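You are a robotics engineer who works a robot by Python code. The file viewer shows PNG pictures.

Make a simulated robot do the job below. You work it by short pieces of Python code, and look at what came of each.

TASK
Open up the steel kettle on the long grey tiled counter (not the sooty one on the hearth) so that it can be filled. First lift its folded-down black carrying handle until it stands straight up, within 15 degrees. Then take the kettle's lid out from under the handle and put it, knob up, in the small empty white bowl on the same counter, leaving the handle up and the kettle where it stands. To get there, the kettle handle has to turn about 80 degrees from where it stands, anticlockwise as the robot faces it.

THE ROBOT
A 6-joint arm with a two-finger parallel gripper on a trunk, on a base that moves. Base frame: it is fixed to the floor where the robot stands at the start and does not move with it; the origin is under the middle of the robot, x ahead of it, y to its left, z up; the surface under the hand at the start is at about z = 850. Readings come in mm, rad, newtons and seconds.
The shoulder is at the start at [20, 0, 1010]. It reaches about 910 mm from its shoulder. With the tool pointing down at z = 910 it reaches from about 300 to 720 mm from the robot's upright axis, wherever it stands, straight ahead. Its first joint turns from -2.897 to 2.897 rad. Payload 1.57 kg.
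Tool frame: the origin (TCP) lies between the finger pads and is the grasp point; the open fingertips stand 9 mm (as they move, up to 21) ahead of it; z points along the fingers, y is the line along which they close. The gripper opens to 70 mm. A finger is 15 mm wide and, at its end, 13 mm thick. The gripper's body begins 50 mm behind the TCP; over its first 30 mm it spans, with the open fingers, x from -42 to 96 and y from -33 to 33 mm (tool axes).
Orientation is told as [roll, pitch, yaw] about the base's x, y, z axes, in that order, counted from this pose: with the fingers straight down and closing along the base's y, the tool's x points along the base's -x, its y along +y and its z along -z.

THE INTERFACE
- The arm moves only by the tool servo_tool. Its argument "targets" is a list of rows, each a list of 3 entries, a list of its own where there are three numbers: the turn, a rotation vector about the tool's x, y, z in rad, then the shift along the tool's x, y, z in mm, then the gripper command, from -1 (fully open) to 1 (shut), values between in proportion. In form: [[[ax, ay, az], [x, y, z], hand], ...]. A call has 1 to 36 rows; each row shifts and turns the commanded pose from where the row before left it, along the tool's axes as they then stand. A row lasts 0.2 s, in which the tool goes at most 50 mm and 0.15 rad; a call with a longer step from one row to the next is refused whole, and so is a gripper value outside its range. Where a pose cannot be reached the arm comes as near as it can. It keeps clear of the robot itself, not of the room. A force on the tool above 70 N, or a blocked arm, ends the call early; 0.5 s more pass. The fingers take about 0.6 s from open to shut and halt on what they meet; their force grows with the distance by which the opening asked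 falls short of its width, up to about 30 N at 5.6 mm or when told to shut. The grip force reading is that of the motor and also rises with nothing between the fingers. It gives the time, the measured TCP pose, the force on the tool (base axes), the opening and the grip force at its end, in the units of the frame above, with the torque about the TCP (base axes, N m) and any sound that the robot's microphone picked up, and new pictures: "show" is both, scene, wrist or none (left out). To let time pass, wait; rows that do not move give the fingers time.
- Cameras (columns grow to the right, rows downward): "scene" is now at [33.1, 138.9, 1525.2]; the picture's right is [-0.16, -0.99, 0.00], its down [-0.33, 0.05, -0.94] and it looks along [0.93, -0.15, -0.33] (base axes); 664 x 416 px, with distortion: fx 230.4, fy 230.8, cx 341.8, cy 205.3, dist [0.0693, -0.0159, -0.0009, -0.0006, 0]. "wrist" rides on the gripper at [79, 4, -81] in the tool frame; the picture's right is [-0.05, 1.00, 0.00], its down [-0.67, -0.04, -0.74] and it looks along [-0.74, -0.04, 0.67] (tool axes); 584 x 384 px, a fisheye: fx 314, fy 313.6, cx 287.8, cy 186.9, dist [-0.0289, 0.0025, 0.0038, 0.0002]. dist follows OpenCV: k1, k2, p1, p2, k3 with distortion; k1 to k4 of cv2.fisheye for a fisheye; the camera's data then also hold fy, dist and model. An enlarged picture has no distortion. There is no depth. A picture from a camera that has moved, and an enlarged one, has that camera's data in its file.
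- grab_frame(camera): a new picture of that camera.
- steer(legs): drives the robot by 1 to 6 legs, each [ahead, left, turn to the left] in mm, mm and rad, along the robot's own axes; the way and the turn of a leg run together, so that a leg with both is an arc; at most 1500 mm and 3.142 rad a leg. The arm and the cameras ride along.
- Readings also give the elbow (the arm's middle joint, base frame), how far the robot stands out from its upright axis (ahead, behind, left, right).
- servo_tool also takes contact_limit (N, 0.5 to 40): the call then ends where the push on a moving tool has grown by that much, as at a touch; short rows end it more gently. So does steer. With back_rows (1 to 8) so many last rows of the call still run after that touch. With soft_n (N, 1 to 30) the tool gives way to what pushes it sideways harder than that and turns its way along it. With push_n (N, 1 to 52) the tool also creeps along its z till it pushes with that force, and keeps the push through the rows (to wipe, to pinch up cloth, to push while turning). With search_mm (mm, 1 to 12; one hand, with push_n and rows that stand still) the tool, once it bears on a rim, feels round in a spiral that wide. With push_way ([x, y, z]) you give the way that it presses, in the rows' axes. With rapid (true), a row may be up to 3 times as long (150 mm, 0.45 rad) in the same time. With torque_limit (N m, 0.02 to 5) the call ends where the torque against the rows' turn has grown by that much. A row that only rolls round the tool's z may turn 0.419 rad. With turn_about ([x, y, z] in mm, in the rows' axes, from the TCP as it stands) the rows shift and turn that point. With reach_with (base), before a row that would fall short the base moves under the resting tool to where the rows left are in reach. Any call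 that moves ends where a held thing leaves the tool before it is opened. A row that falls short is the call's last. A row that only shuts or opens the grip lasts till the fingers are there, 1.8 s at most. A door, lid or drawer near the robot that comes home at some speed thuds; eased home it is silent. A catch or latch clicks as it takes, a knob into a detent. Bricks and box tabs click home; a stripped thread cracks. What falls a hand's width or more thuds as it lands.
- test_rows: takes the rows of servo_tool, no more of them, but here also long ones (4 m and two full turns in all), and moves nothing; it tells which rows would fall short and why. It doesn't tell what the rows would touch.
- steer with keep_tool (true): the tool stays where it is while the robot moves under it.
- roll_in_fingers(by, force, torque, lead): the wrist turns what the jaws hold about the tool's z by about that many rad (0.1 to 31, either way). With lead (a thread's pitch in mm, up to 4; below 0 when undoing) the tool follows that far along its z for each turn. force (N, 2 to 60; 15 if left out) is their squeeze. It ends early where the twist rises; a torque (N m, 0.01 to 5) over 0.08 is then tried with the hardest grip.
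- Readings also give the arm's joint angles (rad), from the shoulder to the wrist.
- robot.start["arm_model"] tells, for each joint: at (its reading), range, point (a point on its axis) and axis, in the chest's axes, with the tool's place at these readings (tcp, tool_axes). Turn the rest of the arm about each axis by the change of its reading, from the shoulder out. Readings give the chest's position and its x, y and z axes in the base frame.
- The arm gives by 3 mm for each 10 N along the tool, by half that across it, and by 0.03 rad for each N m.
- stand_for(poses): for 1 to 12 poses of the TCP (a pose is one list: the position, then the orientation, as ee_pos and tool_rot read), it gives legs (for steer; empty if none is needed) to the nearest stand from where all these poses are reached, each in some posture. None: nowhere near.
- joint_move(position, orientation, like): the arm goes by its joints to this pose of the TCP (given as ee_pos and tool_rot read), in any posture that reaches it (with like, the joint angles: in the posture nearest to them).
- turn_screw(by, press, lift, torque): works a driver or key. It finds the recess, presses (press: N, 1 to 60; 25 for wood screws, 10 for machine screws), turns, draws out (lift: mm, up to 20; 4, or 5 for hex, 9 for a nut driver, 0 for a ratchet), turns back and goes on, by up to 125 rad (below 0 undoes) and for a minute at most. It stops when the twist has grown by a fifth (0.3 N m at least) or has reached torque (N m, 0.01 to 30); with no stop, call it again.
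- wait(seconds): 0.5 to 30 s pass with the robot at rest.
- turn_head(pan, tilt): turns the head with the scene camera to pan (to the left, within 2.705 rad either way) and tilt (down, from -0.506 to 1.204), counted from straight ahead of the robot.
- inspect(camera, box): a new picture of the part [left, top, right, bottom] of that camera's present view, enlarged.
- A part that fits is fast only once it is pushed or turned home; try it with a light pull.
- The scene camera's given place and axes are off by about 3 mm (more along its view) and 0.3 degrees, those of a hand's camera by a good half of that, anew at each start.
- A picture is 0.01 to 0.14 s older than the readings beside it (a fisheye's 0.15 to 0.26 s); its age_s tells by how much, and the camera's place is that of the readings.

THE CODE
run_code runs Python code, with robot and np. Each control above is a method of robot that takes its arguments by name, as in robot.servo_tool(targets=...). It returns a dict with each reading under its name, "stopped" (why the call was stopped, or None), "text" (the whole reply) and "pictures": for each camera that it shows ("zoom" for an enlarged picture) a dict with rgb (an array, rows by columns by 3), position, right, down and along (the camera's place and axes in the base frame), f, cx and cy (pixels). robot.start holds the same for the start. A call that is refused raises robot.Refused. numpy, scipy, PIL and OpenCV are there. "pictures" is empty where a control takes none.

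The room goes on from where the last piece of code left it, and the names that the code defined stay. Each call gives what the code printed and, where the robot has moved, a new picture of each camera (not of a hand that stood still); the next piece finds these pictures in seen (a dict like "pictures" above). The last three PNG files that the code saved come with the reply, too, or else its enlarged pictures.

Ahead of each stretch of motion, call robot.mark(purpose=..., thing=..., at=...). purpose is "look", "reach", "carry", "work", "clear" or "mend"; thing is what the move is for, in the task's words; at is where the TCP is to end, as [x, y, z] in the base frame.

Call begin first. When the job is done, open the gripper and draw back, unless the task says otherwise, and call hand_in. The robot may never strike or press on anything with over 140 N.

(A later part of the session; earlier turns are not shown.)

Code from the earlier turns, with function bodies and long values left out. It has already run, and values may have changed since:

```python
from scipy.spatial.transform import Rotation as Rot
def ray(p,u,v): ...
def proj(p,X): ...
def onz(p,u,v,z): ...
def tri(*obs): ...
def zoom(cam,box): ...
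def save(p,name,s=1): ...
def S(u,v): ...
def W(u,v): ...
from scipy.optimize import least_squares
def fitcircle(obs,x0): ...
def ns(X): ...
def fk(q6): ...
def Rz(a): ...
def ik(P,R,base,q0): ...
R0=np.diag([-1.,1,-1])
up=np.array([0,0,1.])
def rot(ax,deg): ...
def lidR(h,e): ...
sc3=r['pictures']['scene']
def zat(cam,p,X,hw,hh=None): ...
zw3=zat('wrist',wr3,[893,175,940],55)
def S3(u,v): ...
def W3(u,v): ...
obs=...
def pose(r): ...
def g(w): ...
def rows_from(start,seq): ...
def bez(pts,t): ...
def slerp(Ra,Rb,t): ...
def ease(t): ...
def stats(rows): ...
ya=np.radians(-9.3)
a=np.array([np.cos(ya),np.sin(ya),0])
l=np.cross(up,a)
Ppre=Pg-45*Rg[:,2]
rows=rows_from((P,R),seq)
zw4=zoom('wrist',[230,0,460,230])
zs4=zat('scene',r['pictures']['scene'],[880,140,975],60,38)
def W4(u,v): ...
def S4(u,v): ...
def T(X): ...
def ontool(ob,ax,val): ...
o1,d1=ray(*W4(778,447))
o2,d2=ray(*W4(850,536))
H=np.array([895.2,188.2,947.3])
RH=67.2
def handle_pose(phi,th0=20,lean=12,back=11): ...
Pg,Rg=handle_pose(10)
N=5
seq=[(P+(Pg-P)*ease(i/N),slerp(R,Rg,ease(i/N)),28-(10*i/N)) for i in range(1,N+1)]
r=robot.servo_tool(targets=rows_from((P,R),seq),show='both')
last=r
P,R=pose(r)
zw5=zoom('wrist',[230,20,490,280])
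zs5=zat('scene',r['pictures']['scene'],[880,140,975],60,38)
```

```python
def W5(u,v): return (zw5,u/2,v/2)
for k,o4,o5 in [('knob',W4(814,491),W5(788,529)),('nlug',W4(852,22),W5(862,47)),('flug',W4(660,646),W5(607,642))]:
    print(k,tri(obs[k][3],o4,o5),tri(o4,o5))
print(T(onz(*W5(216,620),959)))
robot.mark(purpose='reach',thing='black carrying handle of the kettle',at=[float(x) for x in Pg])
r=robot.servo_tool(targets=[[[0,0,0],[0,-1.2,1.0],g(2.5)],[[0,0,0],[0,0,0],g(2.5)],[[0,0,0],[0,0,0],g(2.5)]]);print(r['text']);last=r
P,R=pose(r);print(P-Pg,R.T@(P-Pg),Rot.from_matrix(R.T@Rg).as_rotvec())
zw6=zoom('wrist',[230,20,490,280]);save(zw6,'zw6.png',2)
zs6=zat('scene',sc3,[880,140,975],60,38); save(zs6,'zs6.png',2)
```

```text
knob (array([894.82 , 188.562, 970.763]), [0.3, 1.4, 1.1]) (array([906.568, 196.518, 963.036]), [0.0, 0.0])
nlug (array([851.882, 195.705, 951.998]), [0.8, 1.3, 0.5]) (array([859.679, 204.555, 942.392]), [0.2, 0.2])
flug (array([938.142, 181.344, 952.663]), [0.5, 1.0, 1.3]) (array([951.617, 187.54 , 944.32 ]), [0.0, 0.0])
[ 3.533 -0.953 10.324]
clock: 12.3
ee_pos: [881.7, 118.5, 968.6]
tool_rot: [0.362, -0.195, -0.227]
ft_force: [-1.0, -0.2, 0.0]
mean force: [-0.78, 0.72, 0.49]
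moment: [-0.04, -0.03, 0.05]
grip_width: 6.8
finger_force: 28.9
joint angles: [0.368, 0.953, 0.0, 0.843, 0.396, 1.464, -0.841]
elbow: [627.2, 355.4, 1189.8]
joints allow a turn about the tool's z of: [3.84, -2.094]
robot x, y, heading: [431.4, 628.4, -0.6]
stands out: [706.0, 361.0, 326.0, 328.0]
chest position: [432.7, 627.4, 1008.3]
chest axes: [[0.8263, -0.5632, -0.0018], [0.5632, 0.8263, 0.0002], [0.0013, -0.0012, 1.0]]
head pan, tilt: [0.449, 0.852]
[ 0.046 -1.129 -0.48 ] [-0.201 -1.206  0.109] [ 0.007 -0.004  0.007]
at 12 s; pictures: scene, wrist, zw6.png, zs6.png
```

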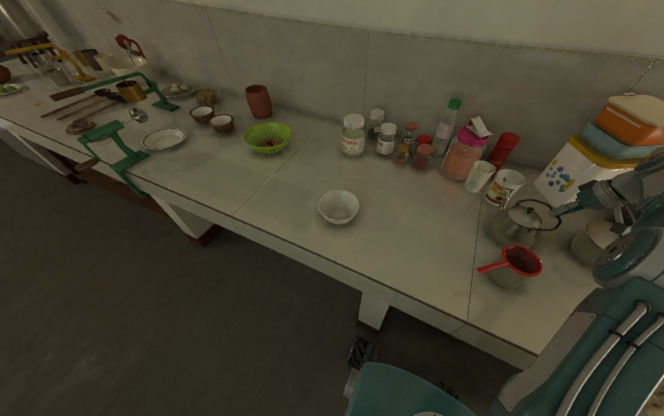

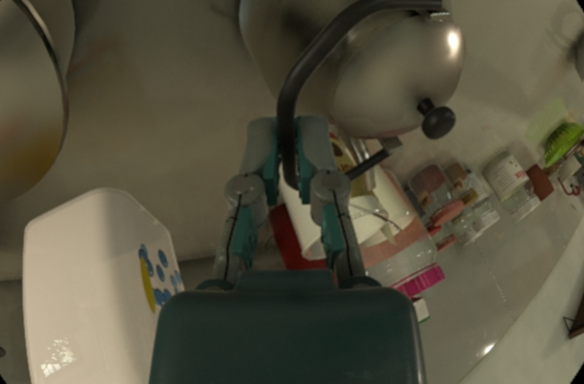

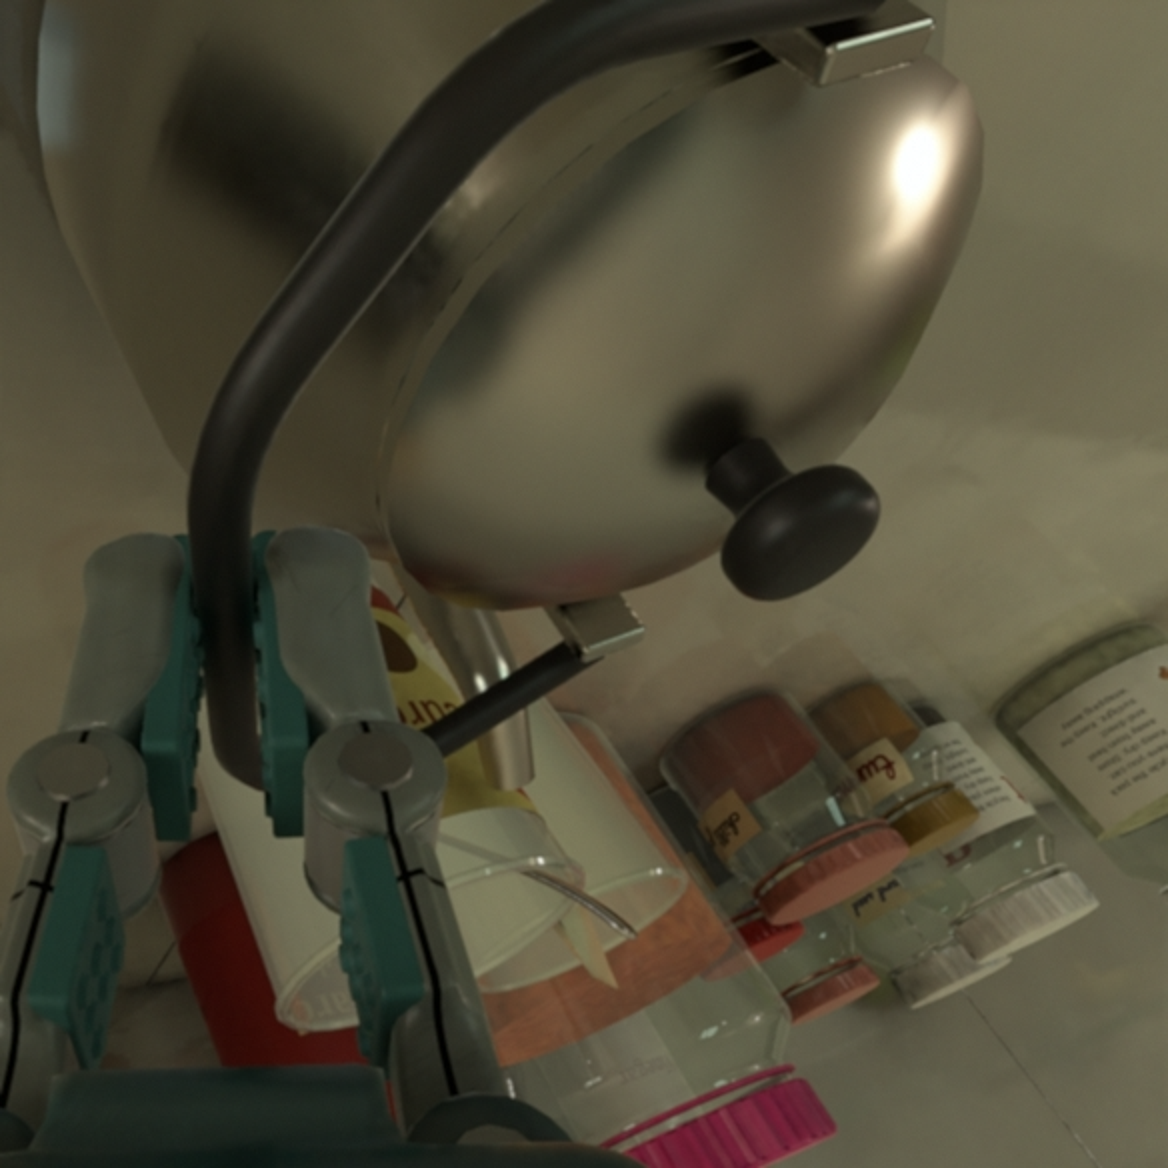

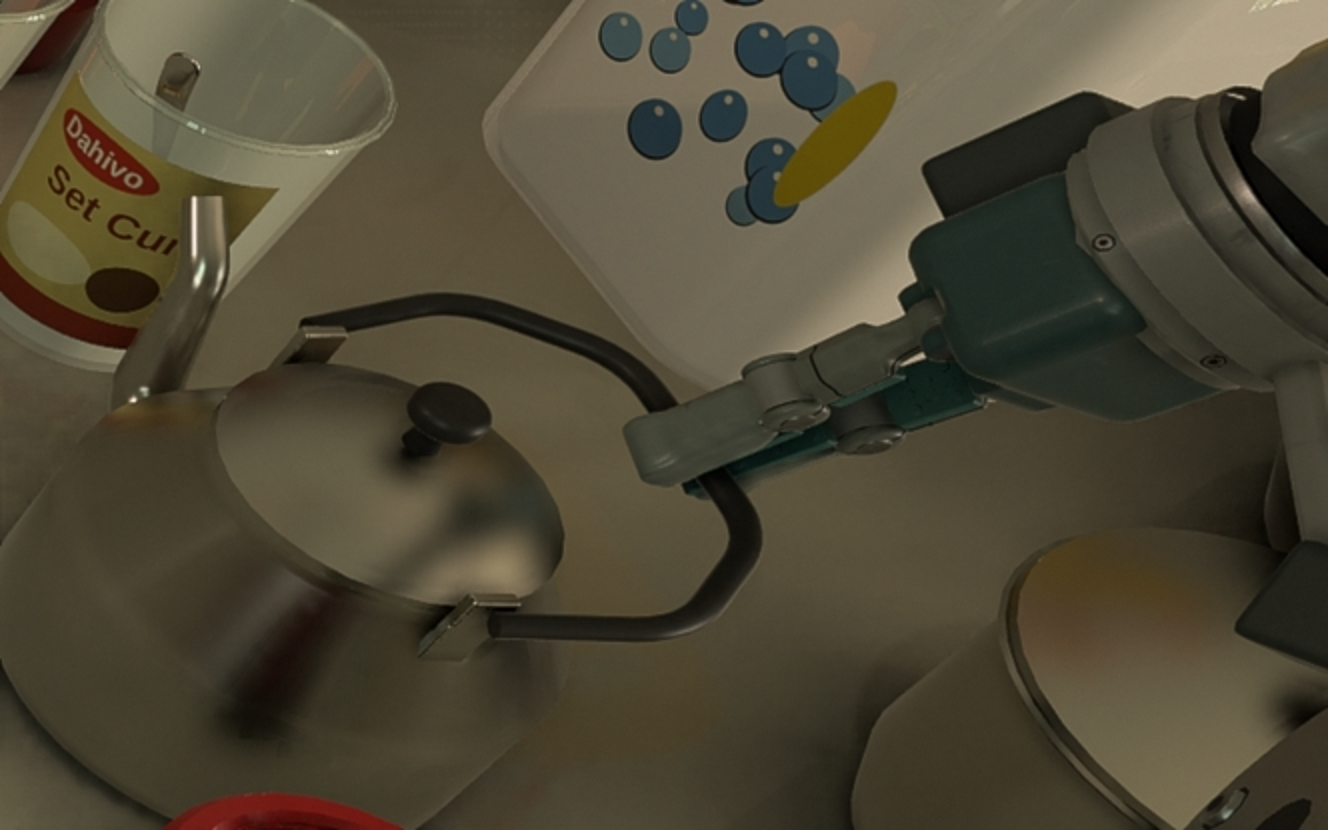

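```python
P,R=pose(last);N=20
Hh=H+0.3*l
ts=[0.5*(i/N)+0.5*ease(i/N) for i in range(1,N+1)]
seq=[(Hh+rot(a,-80*t)@(P-Hh),rot(a,-80*t)@R,2.5) for t in ts]
rows=rows_from((P,R),seq);print(stats(rows))
robot.mark(purpose='work',thing='black carrying handle of the kettle',at=[float(x) for x in seq[-1][0]])
r=robot.servo_tool(targets=rows,contact_limit=14);print(r['text']);last=r
P,R=pose(r);print(P-seq[-1][0],Rot.from_matrix(R.T@seq[-1][1]).as_rotvec())
zw7=zoom('wrist',[230,20,490,280]);save(zw7,'zw7.png',2)
zs7=zat('scene',sc3,[890,180,975],60,38); save(zs7,'zs7.png',2)
```

```text
(20, np.float64(0.0870919296745172), np.float64(6.475895339274154))
clock: 17.1
ee_pos: [896.9, 199.1, 1021.4]
tool_rot: [-1.06, -0.096, 0.019]
ft_force: [-2.0, -0.9, 1.4]
moment: [-0.05, 0.07, 0.04]
grip_width: 6.8
finger_force: 28.9
joint angles: [-0.073, 0.48, 0.0, 1.777, -1.482, 0.812, 0.602]
elbow: [621.2, 517.9, 1313.2]
joints allow a turn about the tool's z of: [2.269, -3.491]
robot x, y, heading: [431.4, 628.4, -0.6]
stands out: [647.0, 361.0, 326.0, 328.0]
chest position: [434.2, 628.0, 1009.1]
chest axes: [[0.8263, -0.5632, -0.0014], [0.5632, 0.8263, -0.0007], [0.0015, -0.0002, 1.0]]
head pan, tilt: [0.449, 0.852]
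[2.293 1.783 0.218] [-0.011 -0.     0.   ]
at 17 s; pictures: scene, wrist, zw7.png, zs7.png
```

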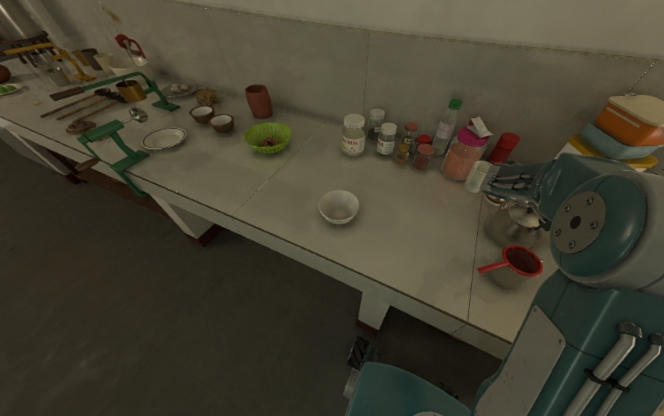

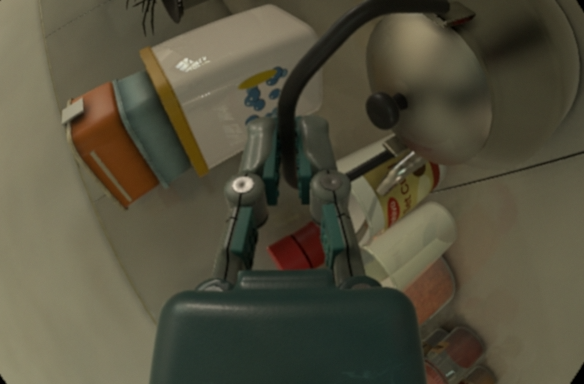

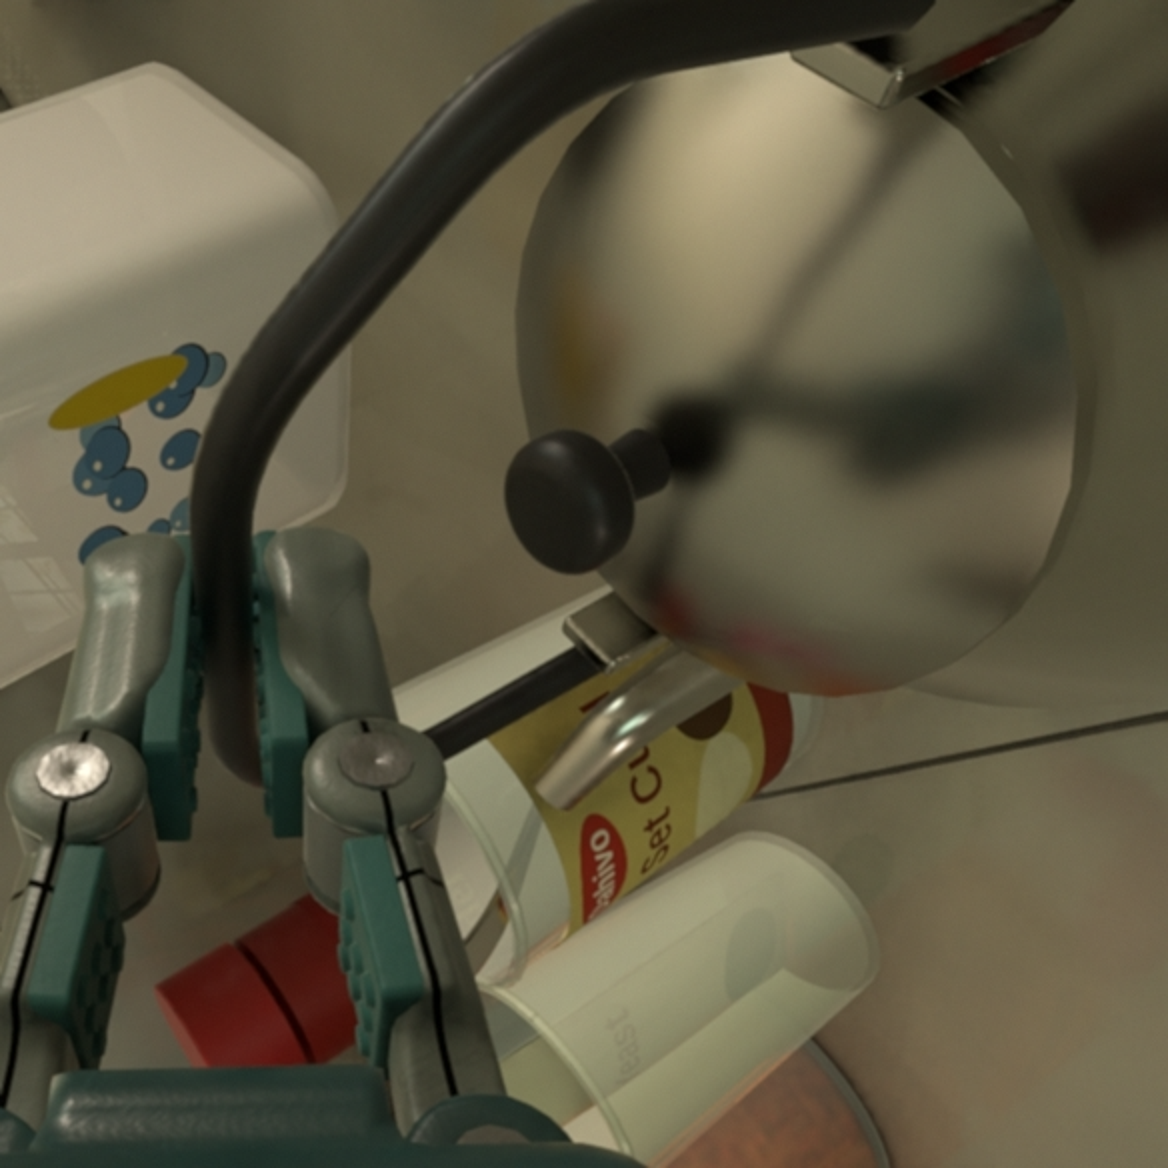

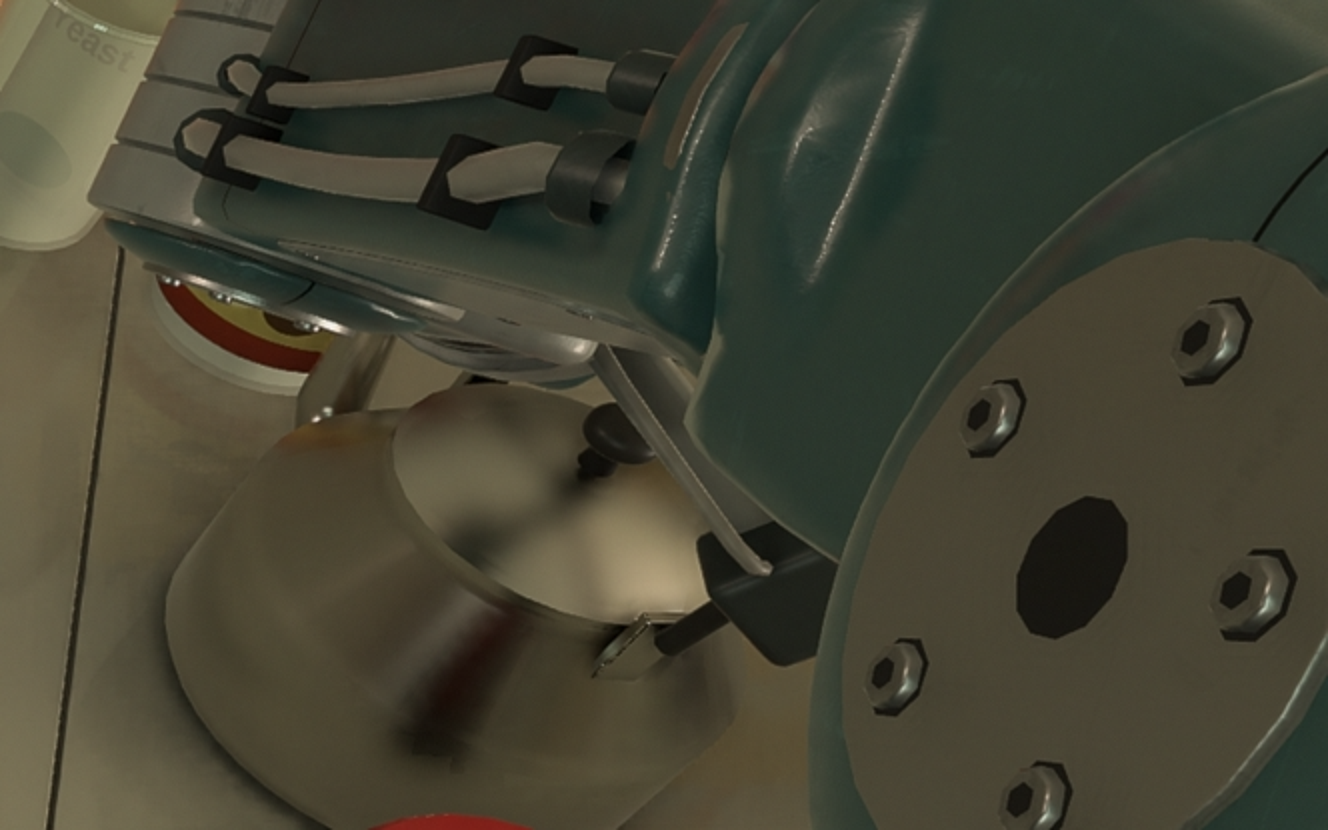

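```python
def W7(u,v): return (zw7,u/2,v/2)
def S7(u,v): return (zs7,u/2,v/2)
print('knob',onz(*W7(569,501),970.8),tri(W7(569,501),S7(626,433)),'scene shift',onz(*S7(593,677),925)-onz(*S3(677,657),925))
print('nlug',onz(*W7(845,73),951.8),'flug',onz(*W7(588,645),951.8))
P,R=pose(last);print('bar',P+11*R[:,2])
K=np.array([896.6,189.5,970.8]);H=K-up*23.5
def handle_pts(H,tilt=0):
    poly=np.array([(-50,0),(-55,37),(-27,67.5),(27,67.5),(55,37),(50,0)],float);u_=rot(a,tilt)@up
    return np.array([H+a*(p[0]+(q[0]-p[0])*t)+u_*(p[1]+(q[1]-p[1])*t) for p,q in zip(poly[:-1],poly[1:]) for t in np.linspace(0,1,40)])
def tip(w): return np.interp(w,[0,17,28,45,70],[20.5,19.7,18.6,16,9])
def boxes(w):
    t=tip(w);B=[]
    for s in(1,-1):
        ys=sorted([s*w/2,s*(w/2+13)]);B.append(([-7.5,ys[0],t-33],[7.5,ys[1],t]))
        ys=sorted([s*min(w/2,10),s*(w/2+16)]);B.append(([-10,ys[0],-50],[10,ys[1],t-28]))
    B.append(([-25,-33,-80],[25,33,-50]));B.append(([-42,-33,-130],[0,33,-58]));B.append(([-45,-45,-130],[45,45,-80]));B.append(([60,-25,-110],[100,25,-62]))
    return B
def clear(P,R,w,pts):
    q=(pts-P)@R
    return min(np.linalg.norm(np.maximum(0,np.maximum(np.array(lo)-q,q-np.array(hi))),axis=1).min() for lo,hi in boxes(w))
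E=42
Rl=lidR(-l,E);Pl=K-12.5*Rl[:,2]+0.5*up
Plp=Pl-45*Rl[:,2]
N=16
seq=[(P,R,18),(P,R,18)]
for i in range(1,N+1):
    t=i/N
    seq.append((bez([P,P-55*R[:,2],Plp-22*Rl[:,2],Plp],0.6*t+0.4*ease(t)),slerp(R,Rl,0.5*ease((t-0.12)/0.88)+0.5*np.clip((t-0.12)/0.88,0,1)),18 if t<0.4 else min(32,18+(t-0.37)*56)))
hp=handle_pts(H)
print([round(clear(p,r_,w,hp)-3.3,1) for p,r_,w in seq])
rows=rows_from((P,R),seq);print(stats(rows))
for dz in (0,10,15,20,24): print(dz,round(clear(Pl+up*dz,Rl,17,hp)-3.3,1))
print(robot.test_rows(targets=rows_from((P,R),seq+[(Pl,Rl,32)]))['text'])
```

```text
knob [897.128 193.087 970.8  ] (array([887.922, 201.436, 979.147]), [0.2, 0.2]) scene shift [1.813 0.688 0.   ]
nlug [855.056 199.898 951.8  ] flug [940.89  183.401 951.8  ]
bar [ 897.598  189.516 1016.047]
[np.float64(4.7), np.float64(4.7), np.float64(4.8), np.float64(6.1), np.float64(10.8), np.float64(15.5), np.float64(19.9), np.float64(23.4), np.float64(26.4), np.float64(28.0), np.float64(28.5), np.float64(28.0), np.float64(26.2), np.float64(24.5), np.float64(23.4), np.float64(22.9), np.float64(22.4), np.float64(21.8)]
(18, np.float64(0.13843412850516182), np.float64(6.991196547483348))
0 15.6
10 10.0
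15 7.7
20 5.7
24 3.7
every row is in reach
at 17 s; pictures: scene, wrist
```

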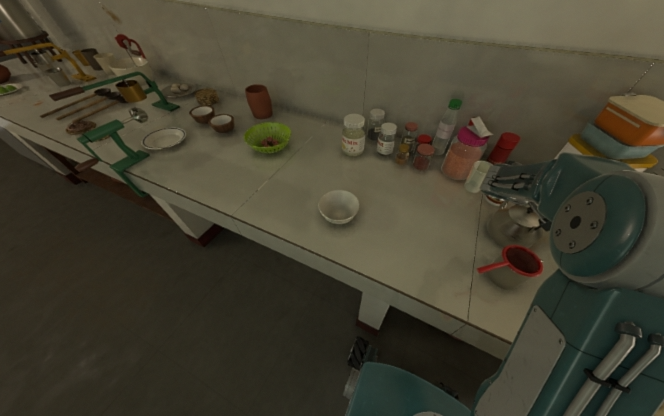

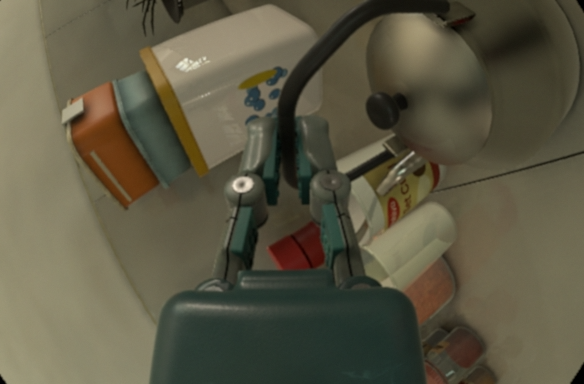

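```python
robot.mark(purpose='clear',thing='black carrying handle of the kettle',at=[float(x) for x in P])
r=robot.servo_tool(targets=rows[:1]);print(r['text']);last=r
P,R=pose(r)
rows=rows_from((P,R),seq[2:])
robot.mark(purpose='reach',thing="knob of the kettle's lid",at=[float(x) for x in Pl])
r=robot.servo_tool(targets=rows);print(r['text']);last=r
P,R=pose(r);print(P-seq[-1][0],Rot.from_matrix(R.T@seq[-1][1]).as_rotvec())
wr8=robot.grab_frame(camera='wrist')['pictures']['wrist'];save(wr8,'wr8.png',2)
zw8=zoom('wrist',[180,0,420,240]);save(zw8,'zw8.png',2)
zs8=zat('scene',sc3,[890,180,975],60,38); save(zs8,'zs8.png',2)
```

```text
clock: 18.7
ee_pos: [895.3, 198.1, 1021.6]
tool_rot: [-1.059, -0.094, 0.017]
ft_force: [-0.5, -0.2, 0.4]
mean force: [-0.26, 0.03, 0.35]
moment: [0.0, -0.01, -0.01]
grip_width: 18.1
finger_force: 0.1
joint angles: [-0.07, 0.482, 0.0, 1.778, -1.484, 0.81, 0.604]
elbow: [619.2, 517.7, 1315.4]
joints allow a turn about the tool's z of: [2.269, -3.491]
robot x, y, heading: [431.4, 628.4, -0.6]
stands out: [648.0, 361.0, 326.0, 328.0]
chest position: [434.3, 628.0, 1009.1]
chest axes: [[0.8263, -0.5632, -0.0014], [0.5632, 0.8263, -0.0008], [0.0016, -0.0002, 1.0]]
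head pan, tilt: [0.449, 0.852]
clock: 22.4
ee_pos: [902.8, 231.8, 1007.7]
tool_rot: [0.003, 0.834, 1.414]
ft_force: [-0.4, 0.2, 0.3]
moment: [-0.01, -0.02, 0.0]
grip_width: 31.4
finger_force: 0.2
joint angles: [-0.12, 0.529, 0.0, 1.621, -1.016, 0.974, -1.288]
elbow: [638.6, 519.5, 1304.1]
joints allow a turn about the tool's z of: [4.189, -1.571]
robot x, y, heading: [431.4, 628.3, -0.6]
stands out: [648.0, 361.0, 326.0, 328.0]
chest position: [434.4, 628.0, 1009.1]
chest axes: [[0.8263, -0.5632, -0.0015], [0.5632, 0.8263, -0.0009], [0.0017, -0.0001, 1.0]]
head pan, tilt: [0.449, 0.852]
[-0.705  0.131 -2.075] [-0.001  0.004  0.004]
at 22 s; pictures: scene, wrist, wr8.png, zw8.png, zs8.png
```

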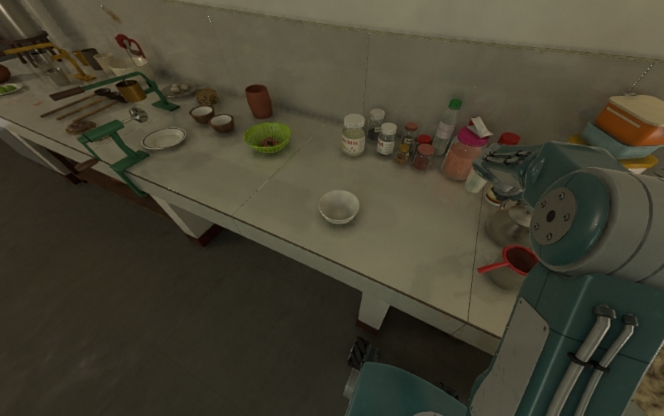

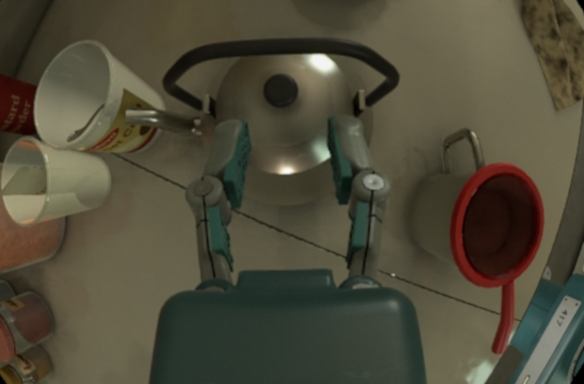

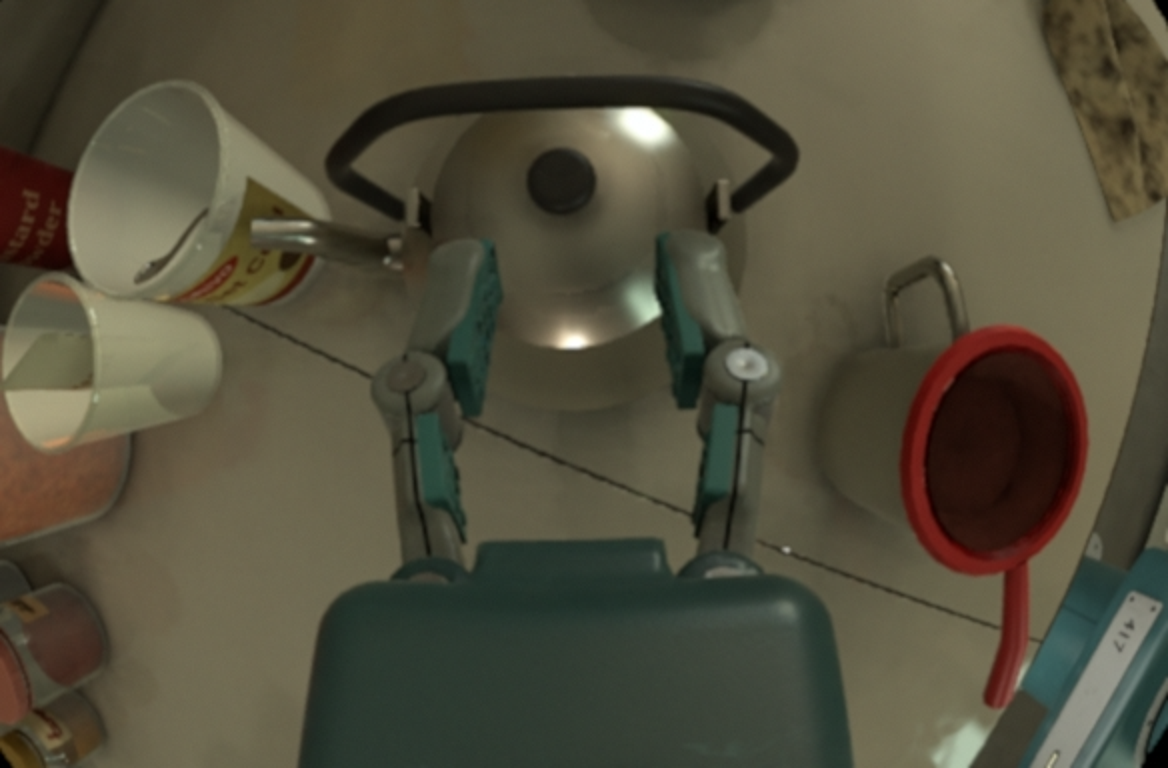

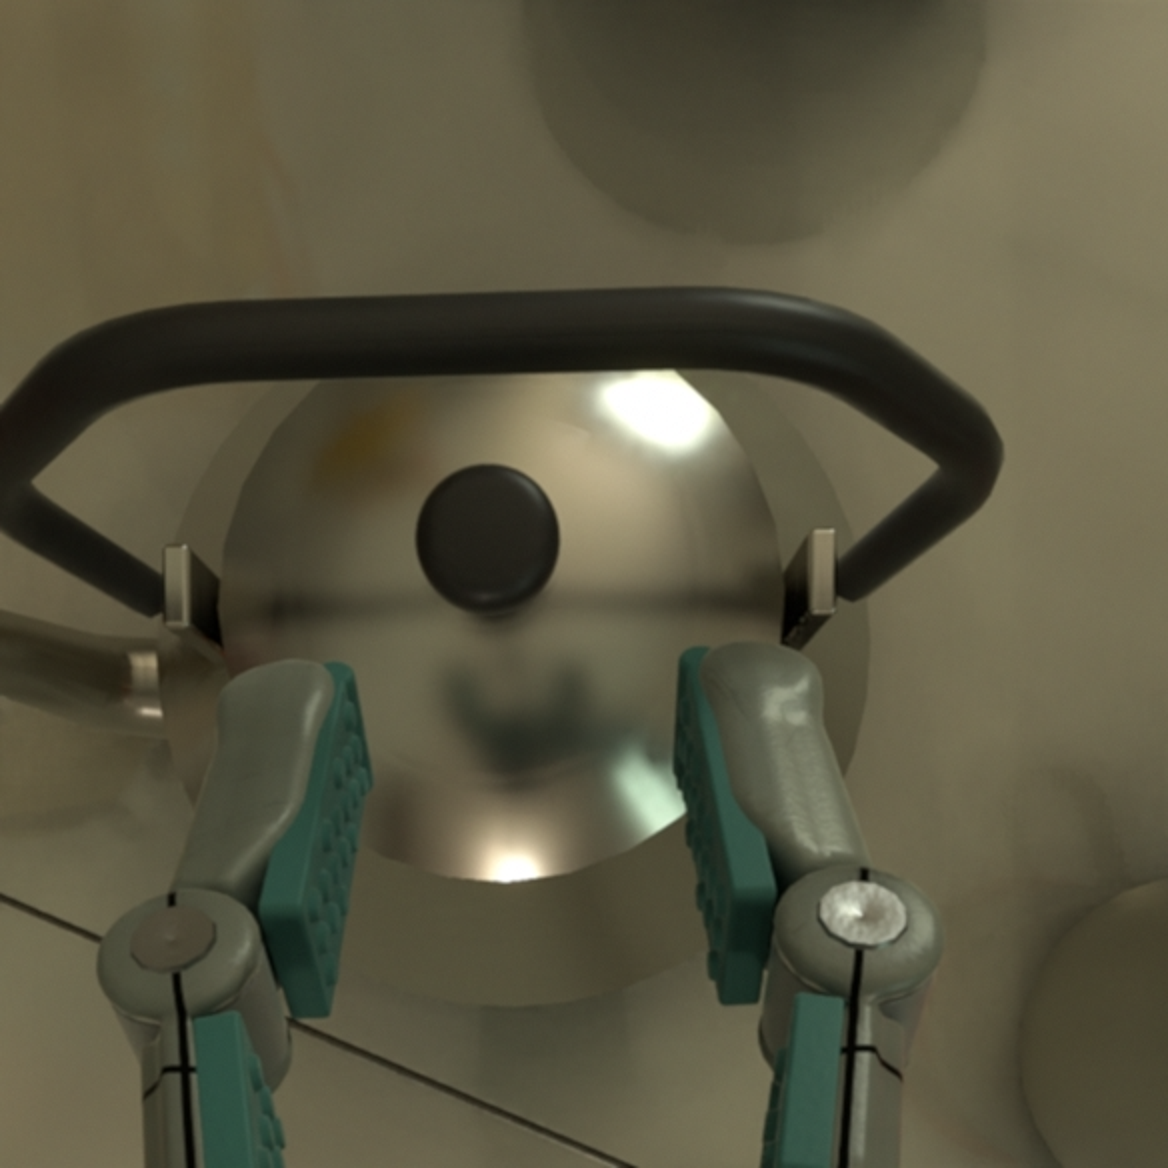

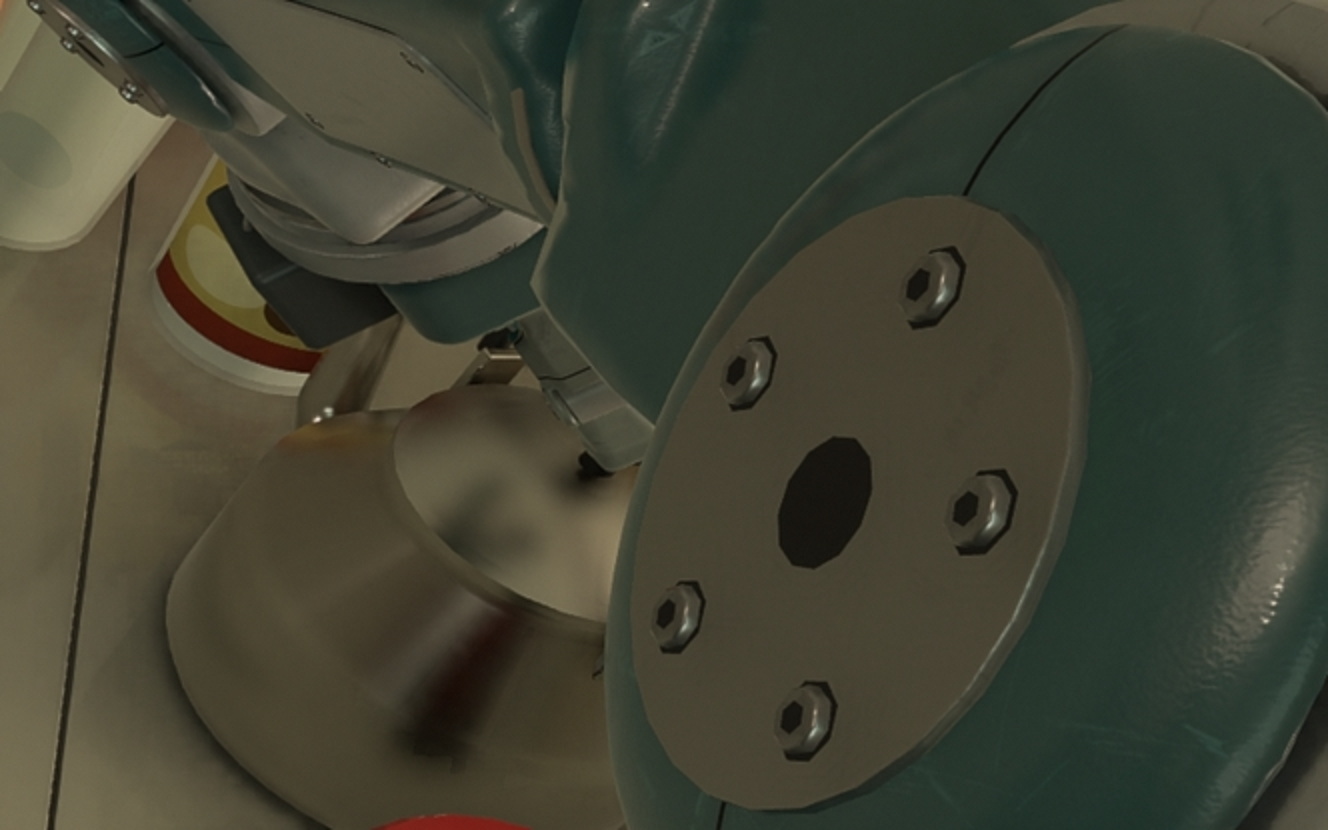

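```python
def W8(u,v): return (zw8,u/2,v/2)
P,R=pose(last)
print('knob',onz(*W8(488,538),970),'lugs',onz(*W8(823,570),951.5),onz(*W8(177,586),951.5),'bar',onz(*W8(470,333),1015))
O=dict(knob=[(obs['knob'][1],0),(obs['knob'][3],0),(W4(814,491),0),(W5(788,529),0),(W7(569,501),1),(W8(488,538),1)],
 nlug=[(obs['nlug'][1],0),(obs['nlug'][3],0),(W4(852,22),0),(W5(862,47),0),(W7(845,73),1),(W8(823,570),1)],
 flug=[(obs['flug'][1],0),(obs['flug'][3],0),(W4(660,646),0),(W5(607,642),0),(W7(588,645),1),(W8(177,586),1)])
def corr(p,x):
    C=np.stack([p['right'],p['down'],p['along']],1);q=dict(p);q['position']=p['position']+C@x[:3]
    C2=C@Rot.from_rotvec(x[3:6]/1000).as_matrix();q['right'],q['down'],q['along']=C2.T;return q
def res(x):
    out=list(x[:3]/np.array([1.7,1.7,2.5]))+list(x[3:6]/3.0)+list((x[6:8]-[1.8,0.7])/0.7)
    for i,k in enumerate(O):
        for (p,u,v),m in O[k]:
            X=x[8+3*i:11+3*i]+m*np.r_[x[6:8],0];o,d=ray(corr(p,x),u,v);e=(X-o)-d*((X-o)@d)
            out+=list(e/(0.4+np.linalg.norm(X-o)*0.0012))
    return np.array(out)
s=least_squares(res,np.r_[np.zeros(6),1.8,.7,895,188,970,851,196,951,940,181,951]);print(s.x,np.sqrt(np.mean(s.fun**2)))
xc=s.x[:6]
z8c=corr(zw8,xc)
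print('knob',onz(z8c,244,269,s.x[10]),'bar',onz(z8c,235,166.5,s.x[10]+44))
lid8=np.array([(219,600),(250,455),(310,380),(680,373),(750,450),(785,590),(680,822),(580,873),(500,882),(380,857)])/2
lid7=np.array([(516,340),(545,195),(620,97),(950,127),(1030,225),(1076,400),(1050,555),(960,660),(840,696),(720,670)])/2
print('lid',fitcircle([(z8c,lid8),(corr(zw7,xc),lid7)],[896,189,941,41]))
print('stem base',tri((corr(zw5,xc),727/2,463/2),(corr(zw3,xc),655/2,648/2)))
```

```text
knob [901.053 191.308 970.   ] lugs [857.233 199.153 951.5  ] [944.74  182.983 951.5  ] bar [ 899.088  188.005 1015.   ]
[  0.308   0.196   1.353   1.623   3.705   0.883   1.895   0.721 897.982
 190.762 968.933 854.438 198.176 950.036 940.803 182.854 951.12 ] 0.726364918874559
knob [900.202 191.513 968.933] bar [ 898.396  187.803 1012.933]
lid (array([900.082, 190.934, 941.373,  41.194]), np.float64(2.060905886507483))
stem base (array([896.361, 189.723, 956.947]), [0.3, 0.3])
at 22 s; pictures: none, as the robot has not moved
```

```python
K=np.array([900.8,191.3,969.5])
Pl=K-12.5*Rl[:,2]+0.8*up
P,R=pose(last);N=6
seq=[(P+(Pl-P)*(i/N),slerp(R,Rl,i/N),31.4) for i in range(1,N+1)]
robot.mark(purpose='reach',thing="knob of the kettle's lid",at=[float(x) for x in Pl])
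r=robot.servo_tool(targets=rows_from((P,R),seq),contact_limit=5);print(r['text']);last=r
P,R=pose(r);print(P-Pl,T(K))
zw9=zoom('wrist',[170,20,410,260]);save(zw9,'zw9.png',2)
zs9=zat('scene',sc3,[890,180,975],60,38); save(zs9,'zs9.png',2)
```

```text
clock: 24.9
ee_pos: [903.1, 199.8, 980.5]
tool_rot: [0.003, 0.842, 1.403]
ft_force: [0.4, -0.4, 0.3]
moment: [0.03, -0.02, -0.03]
grip_width: 31.4
finger_force: 0.1
joint angles: [-0.072, 0.607, 0.0, 1.581, -1.059, 0.929, -1.264]
elbow: [655.5, 496.0, 1288.5]
joints allow a turn about the tool's z of: [4.189, -1.745]
robot x, y, heading: [431.4, 628.4, -0.6]
stands out: [665.0, 361.0, 326.0, 328.0]
chest position: [434.4, 627.9, 1009.1]
chest axes: [[0.8263, -0.5632, -0.0016], [0.5632, 0.8263, -0.0008], [0.0018, -0.0003, 1.0]]
head pan, tilt: [0.449, 0.852]
[ 0.799 -0.667  1.836] [-2.369  0.807 13.866]
at 25 s; pictures: scene, wrist, zw9.png, zs9.png
```

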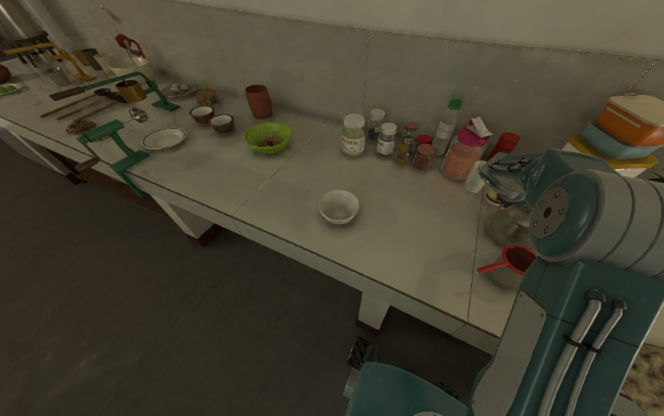

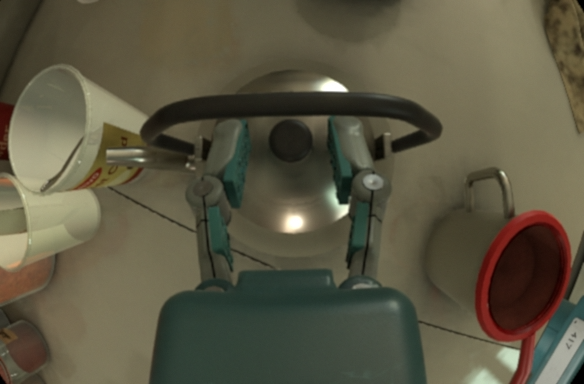

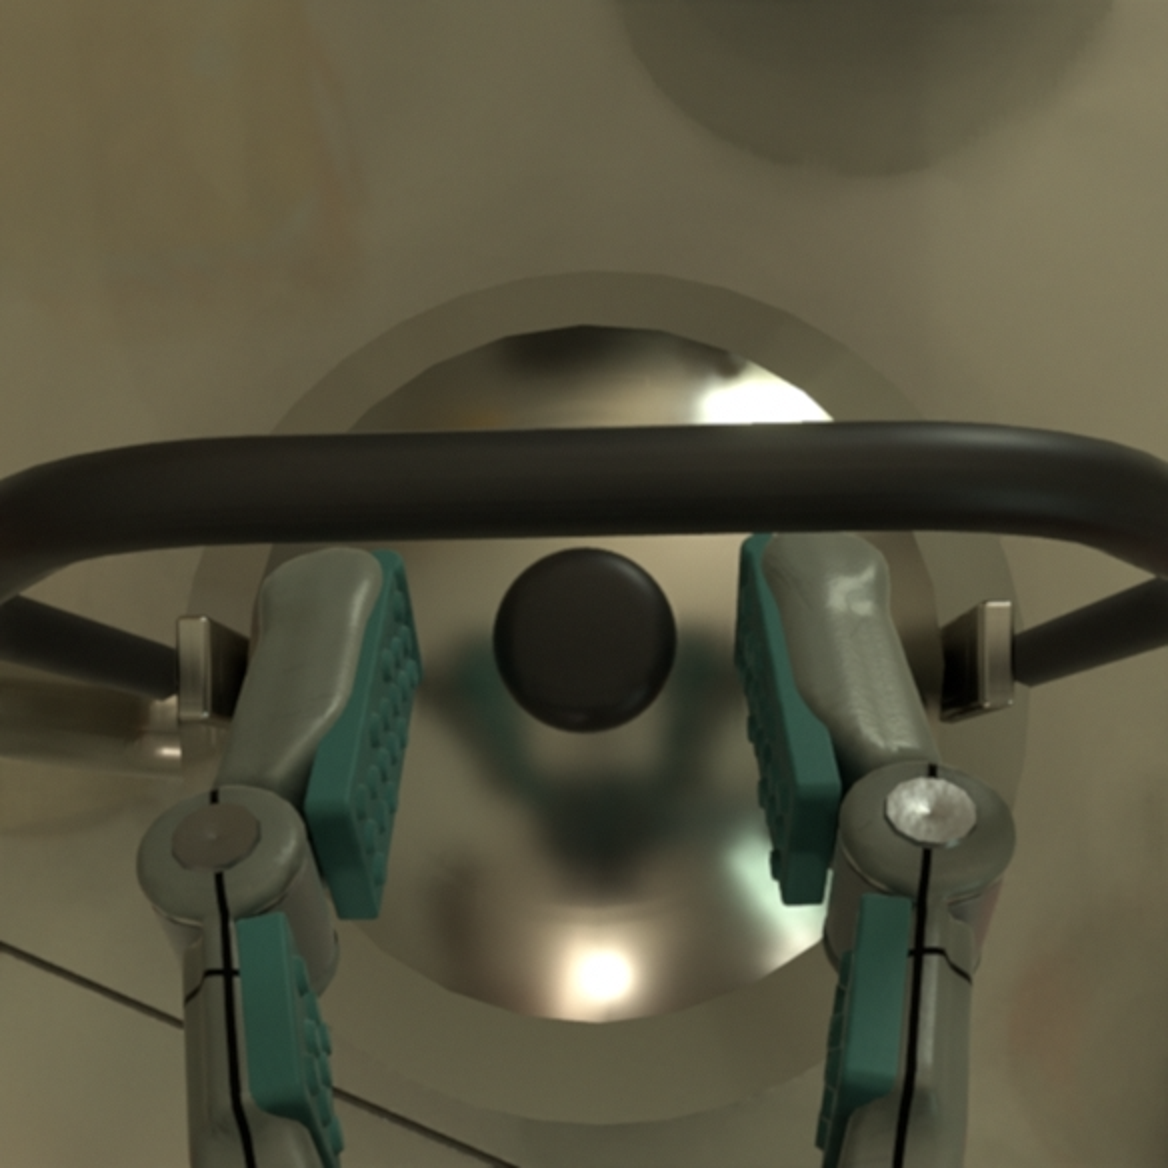

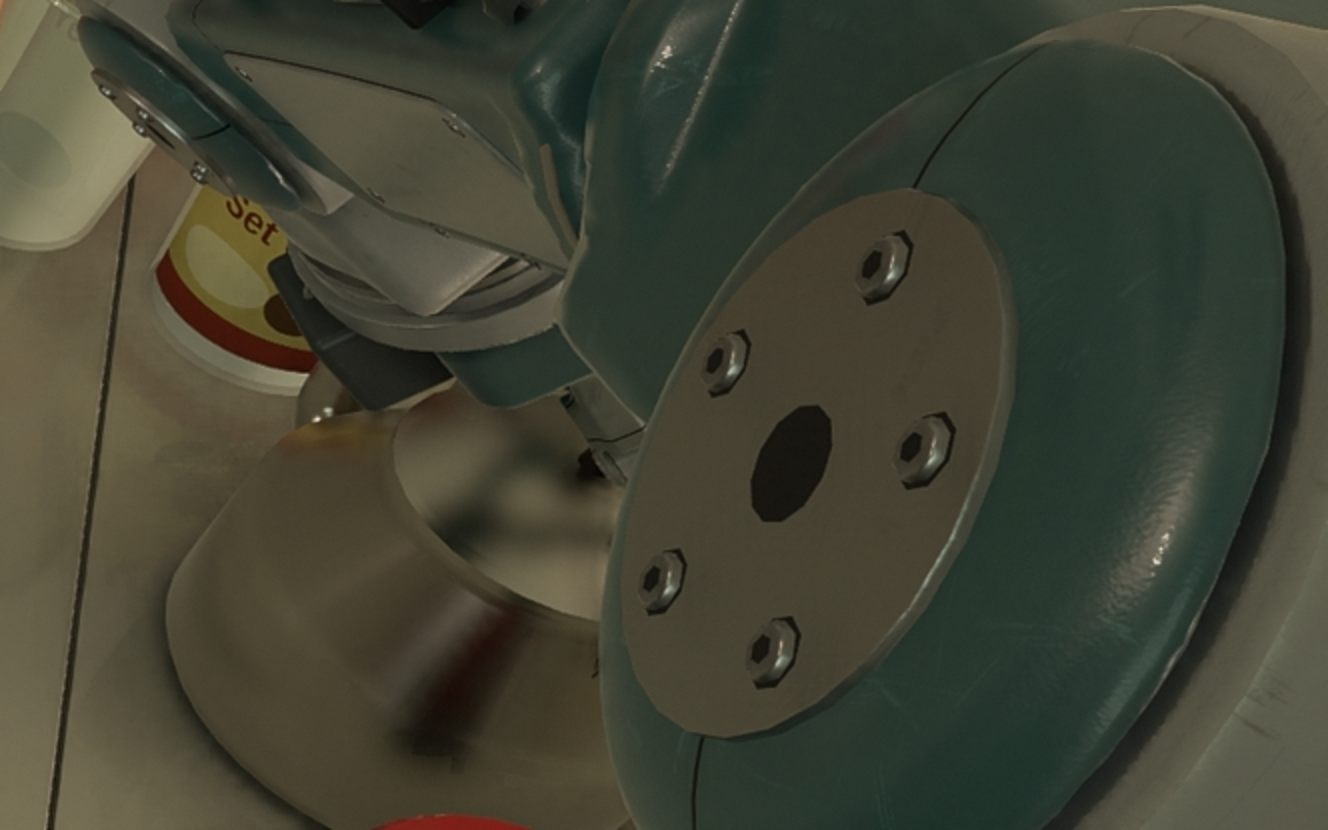

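```python
def W9(u,v): return (zw9,u/2,v/2)
X,e=tri(W8(488,538),W9(585,640));print('knob',X,e,T(X))
def ang(o1,o2): return np.linalg.norm(ray(*o1)[1]-ray(*o2)[1])
a8=ang(W8(416,538),W8(560,538));a9=ang(W9(493,640),W9(677,640));print(17.0/a8,17.0/a9)
o,d=ray(*W9(585,640));print('by size',o+d*17.0/a9,T(o+d*17.0/a9))
b8=ang(W8(470,293),W8(470,374));b9=ang(W9(585,427),W9(585,536));print(b8,b9)
for dia in (6.3,6.6):
    o,d=ray(*W9(585,481));X9=o+d*dia/b9;o,d=ray(*W8(470,333));print(dia,X9,o+d*dia/b8)
for z in (950,952):print('lugs',onz(*W9(996,654),z),onz(*W9(193,668),z),np.linalg.norm(onz(*W9(996,654),z)-onz(*W9(193,668),z)))
```

```text
knob [901.363 189.704 964.944] [0.3, 0.3] [-4.782 -0.027 18.002]
153.44542216160906 120.05610969478238
by size [901.678 191.183 974.773] [ 1.544 -0.068 10.328]
0.053061831930404264 0.07911763747239793
6.3 [ 899.785  188.144 1016.678] [ 899.083  187.862 1014.703]
6.6 [ 899.689  187.151 1013.02 ] [ 898.997  185.403 1009.613]
lugs [857.524 198.485 950.   ] [945.765 181.277 950.   ] 89.90348355594507
lugs [858.141 198.631 952.   ] [945.152 181.663 952.   ] 88.65047333216883
at 25 s; pictures: none, as the robot has not moved
```

```python
P,R=pose(last)
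d=R.T@(-2.0*up-0.5*l)
robot.mark(purpose='reach',thing="knob of the kettle's lid",at=[float(x) for x in P-2*up])
r=robot.servo_tool(targets=[[[0,0,0],[float(x) for x in d],g(22)],[[0,0,0],[0,0,0],g(10)],[[0,0,0],[0,0,0],g(10)],[[0,0,0],[0,0,0],g(10)]]);print(r['text']);last=r
zw10=zoom('wrist',[170,20,410,260]);save(zw10,'zw10.png',2)
```

```text
clock: 26.4
ee_pos: [903.2, 199.9, 978.0]
tool_rot: [-0.005, 0.842, 1.398]
ft_force: [-0.3, -0.9, 1.3]
mean force: [-0.26, -0.31, 1.78]
moment: [-0.04, 0.09, 0.0]
grip_width: 17.8
finger_force: 20.7
joint angles: [-0.072, 0.611, 0.0, 1.585, -1.066, 0.923, -1.253]
elbow: [654.1, 496.9, 1284.9]
joints allow a turn about the tool's z of: [4.189, -1.745]
robot x, y, heading: [431.4, 628.3, -0.6]
stands out: [659.0, 361.0, 326.0, 328.0]
chest position: [434.3, 627.9, 1009.1]
chest axes: [[0.8263, -0.5632, -0.0015], [0.5632, 0.8263, -0.0007], [0.0016, -0.0002, 1.0]]
head pan, tilt: [0.449, 0.852]
at 26 s; pictures: scene, wrist, zw10.png
```

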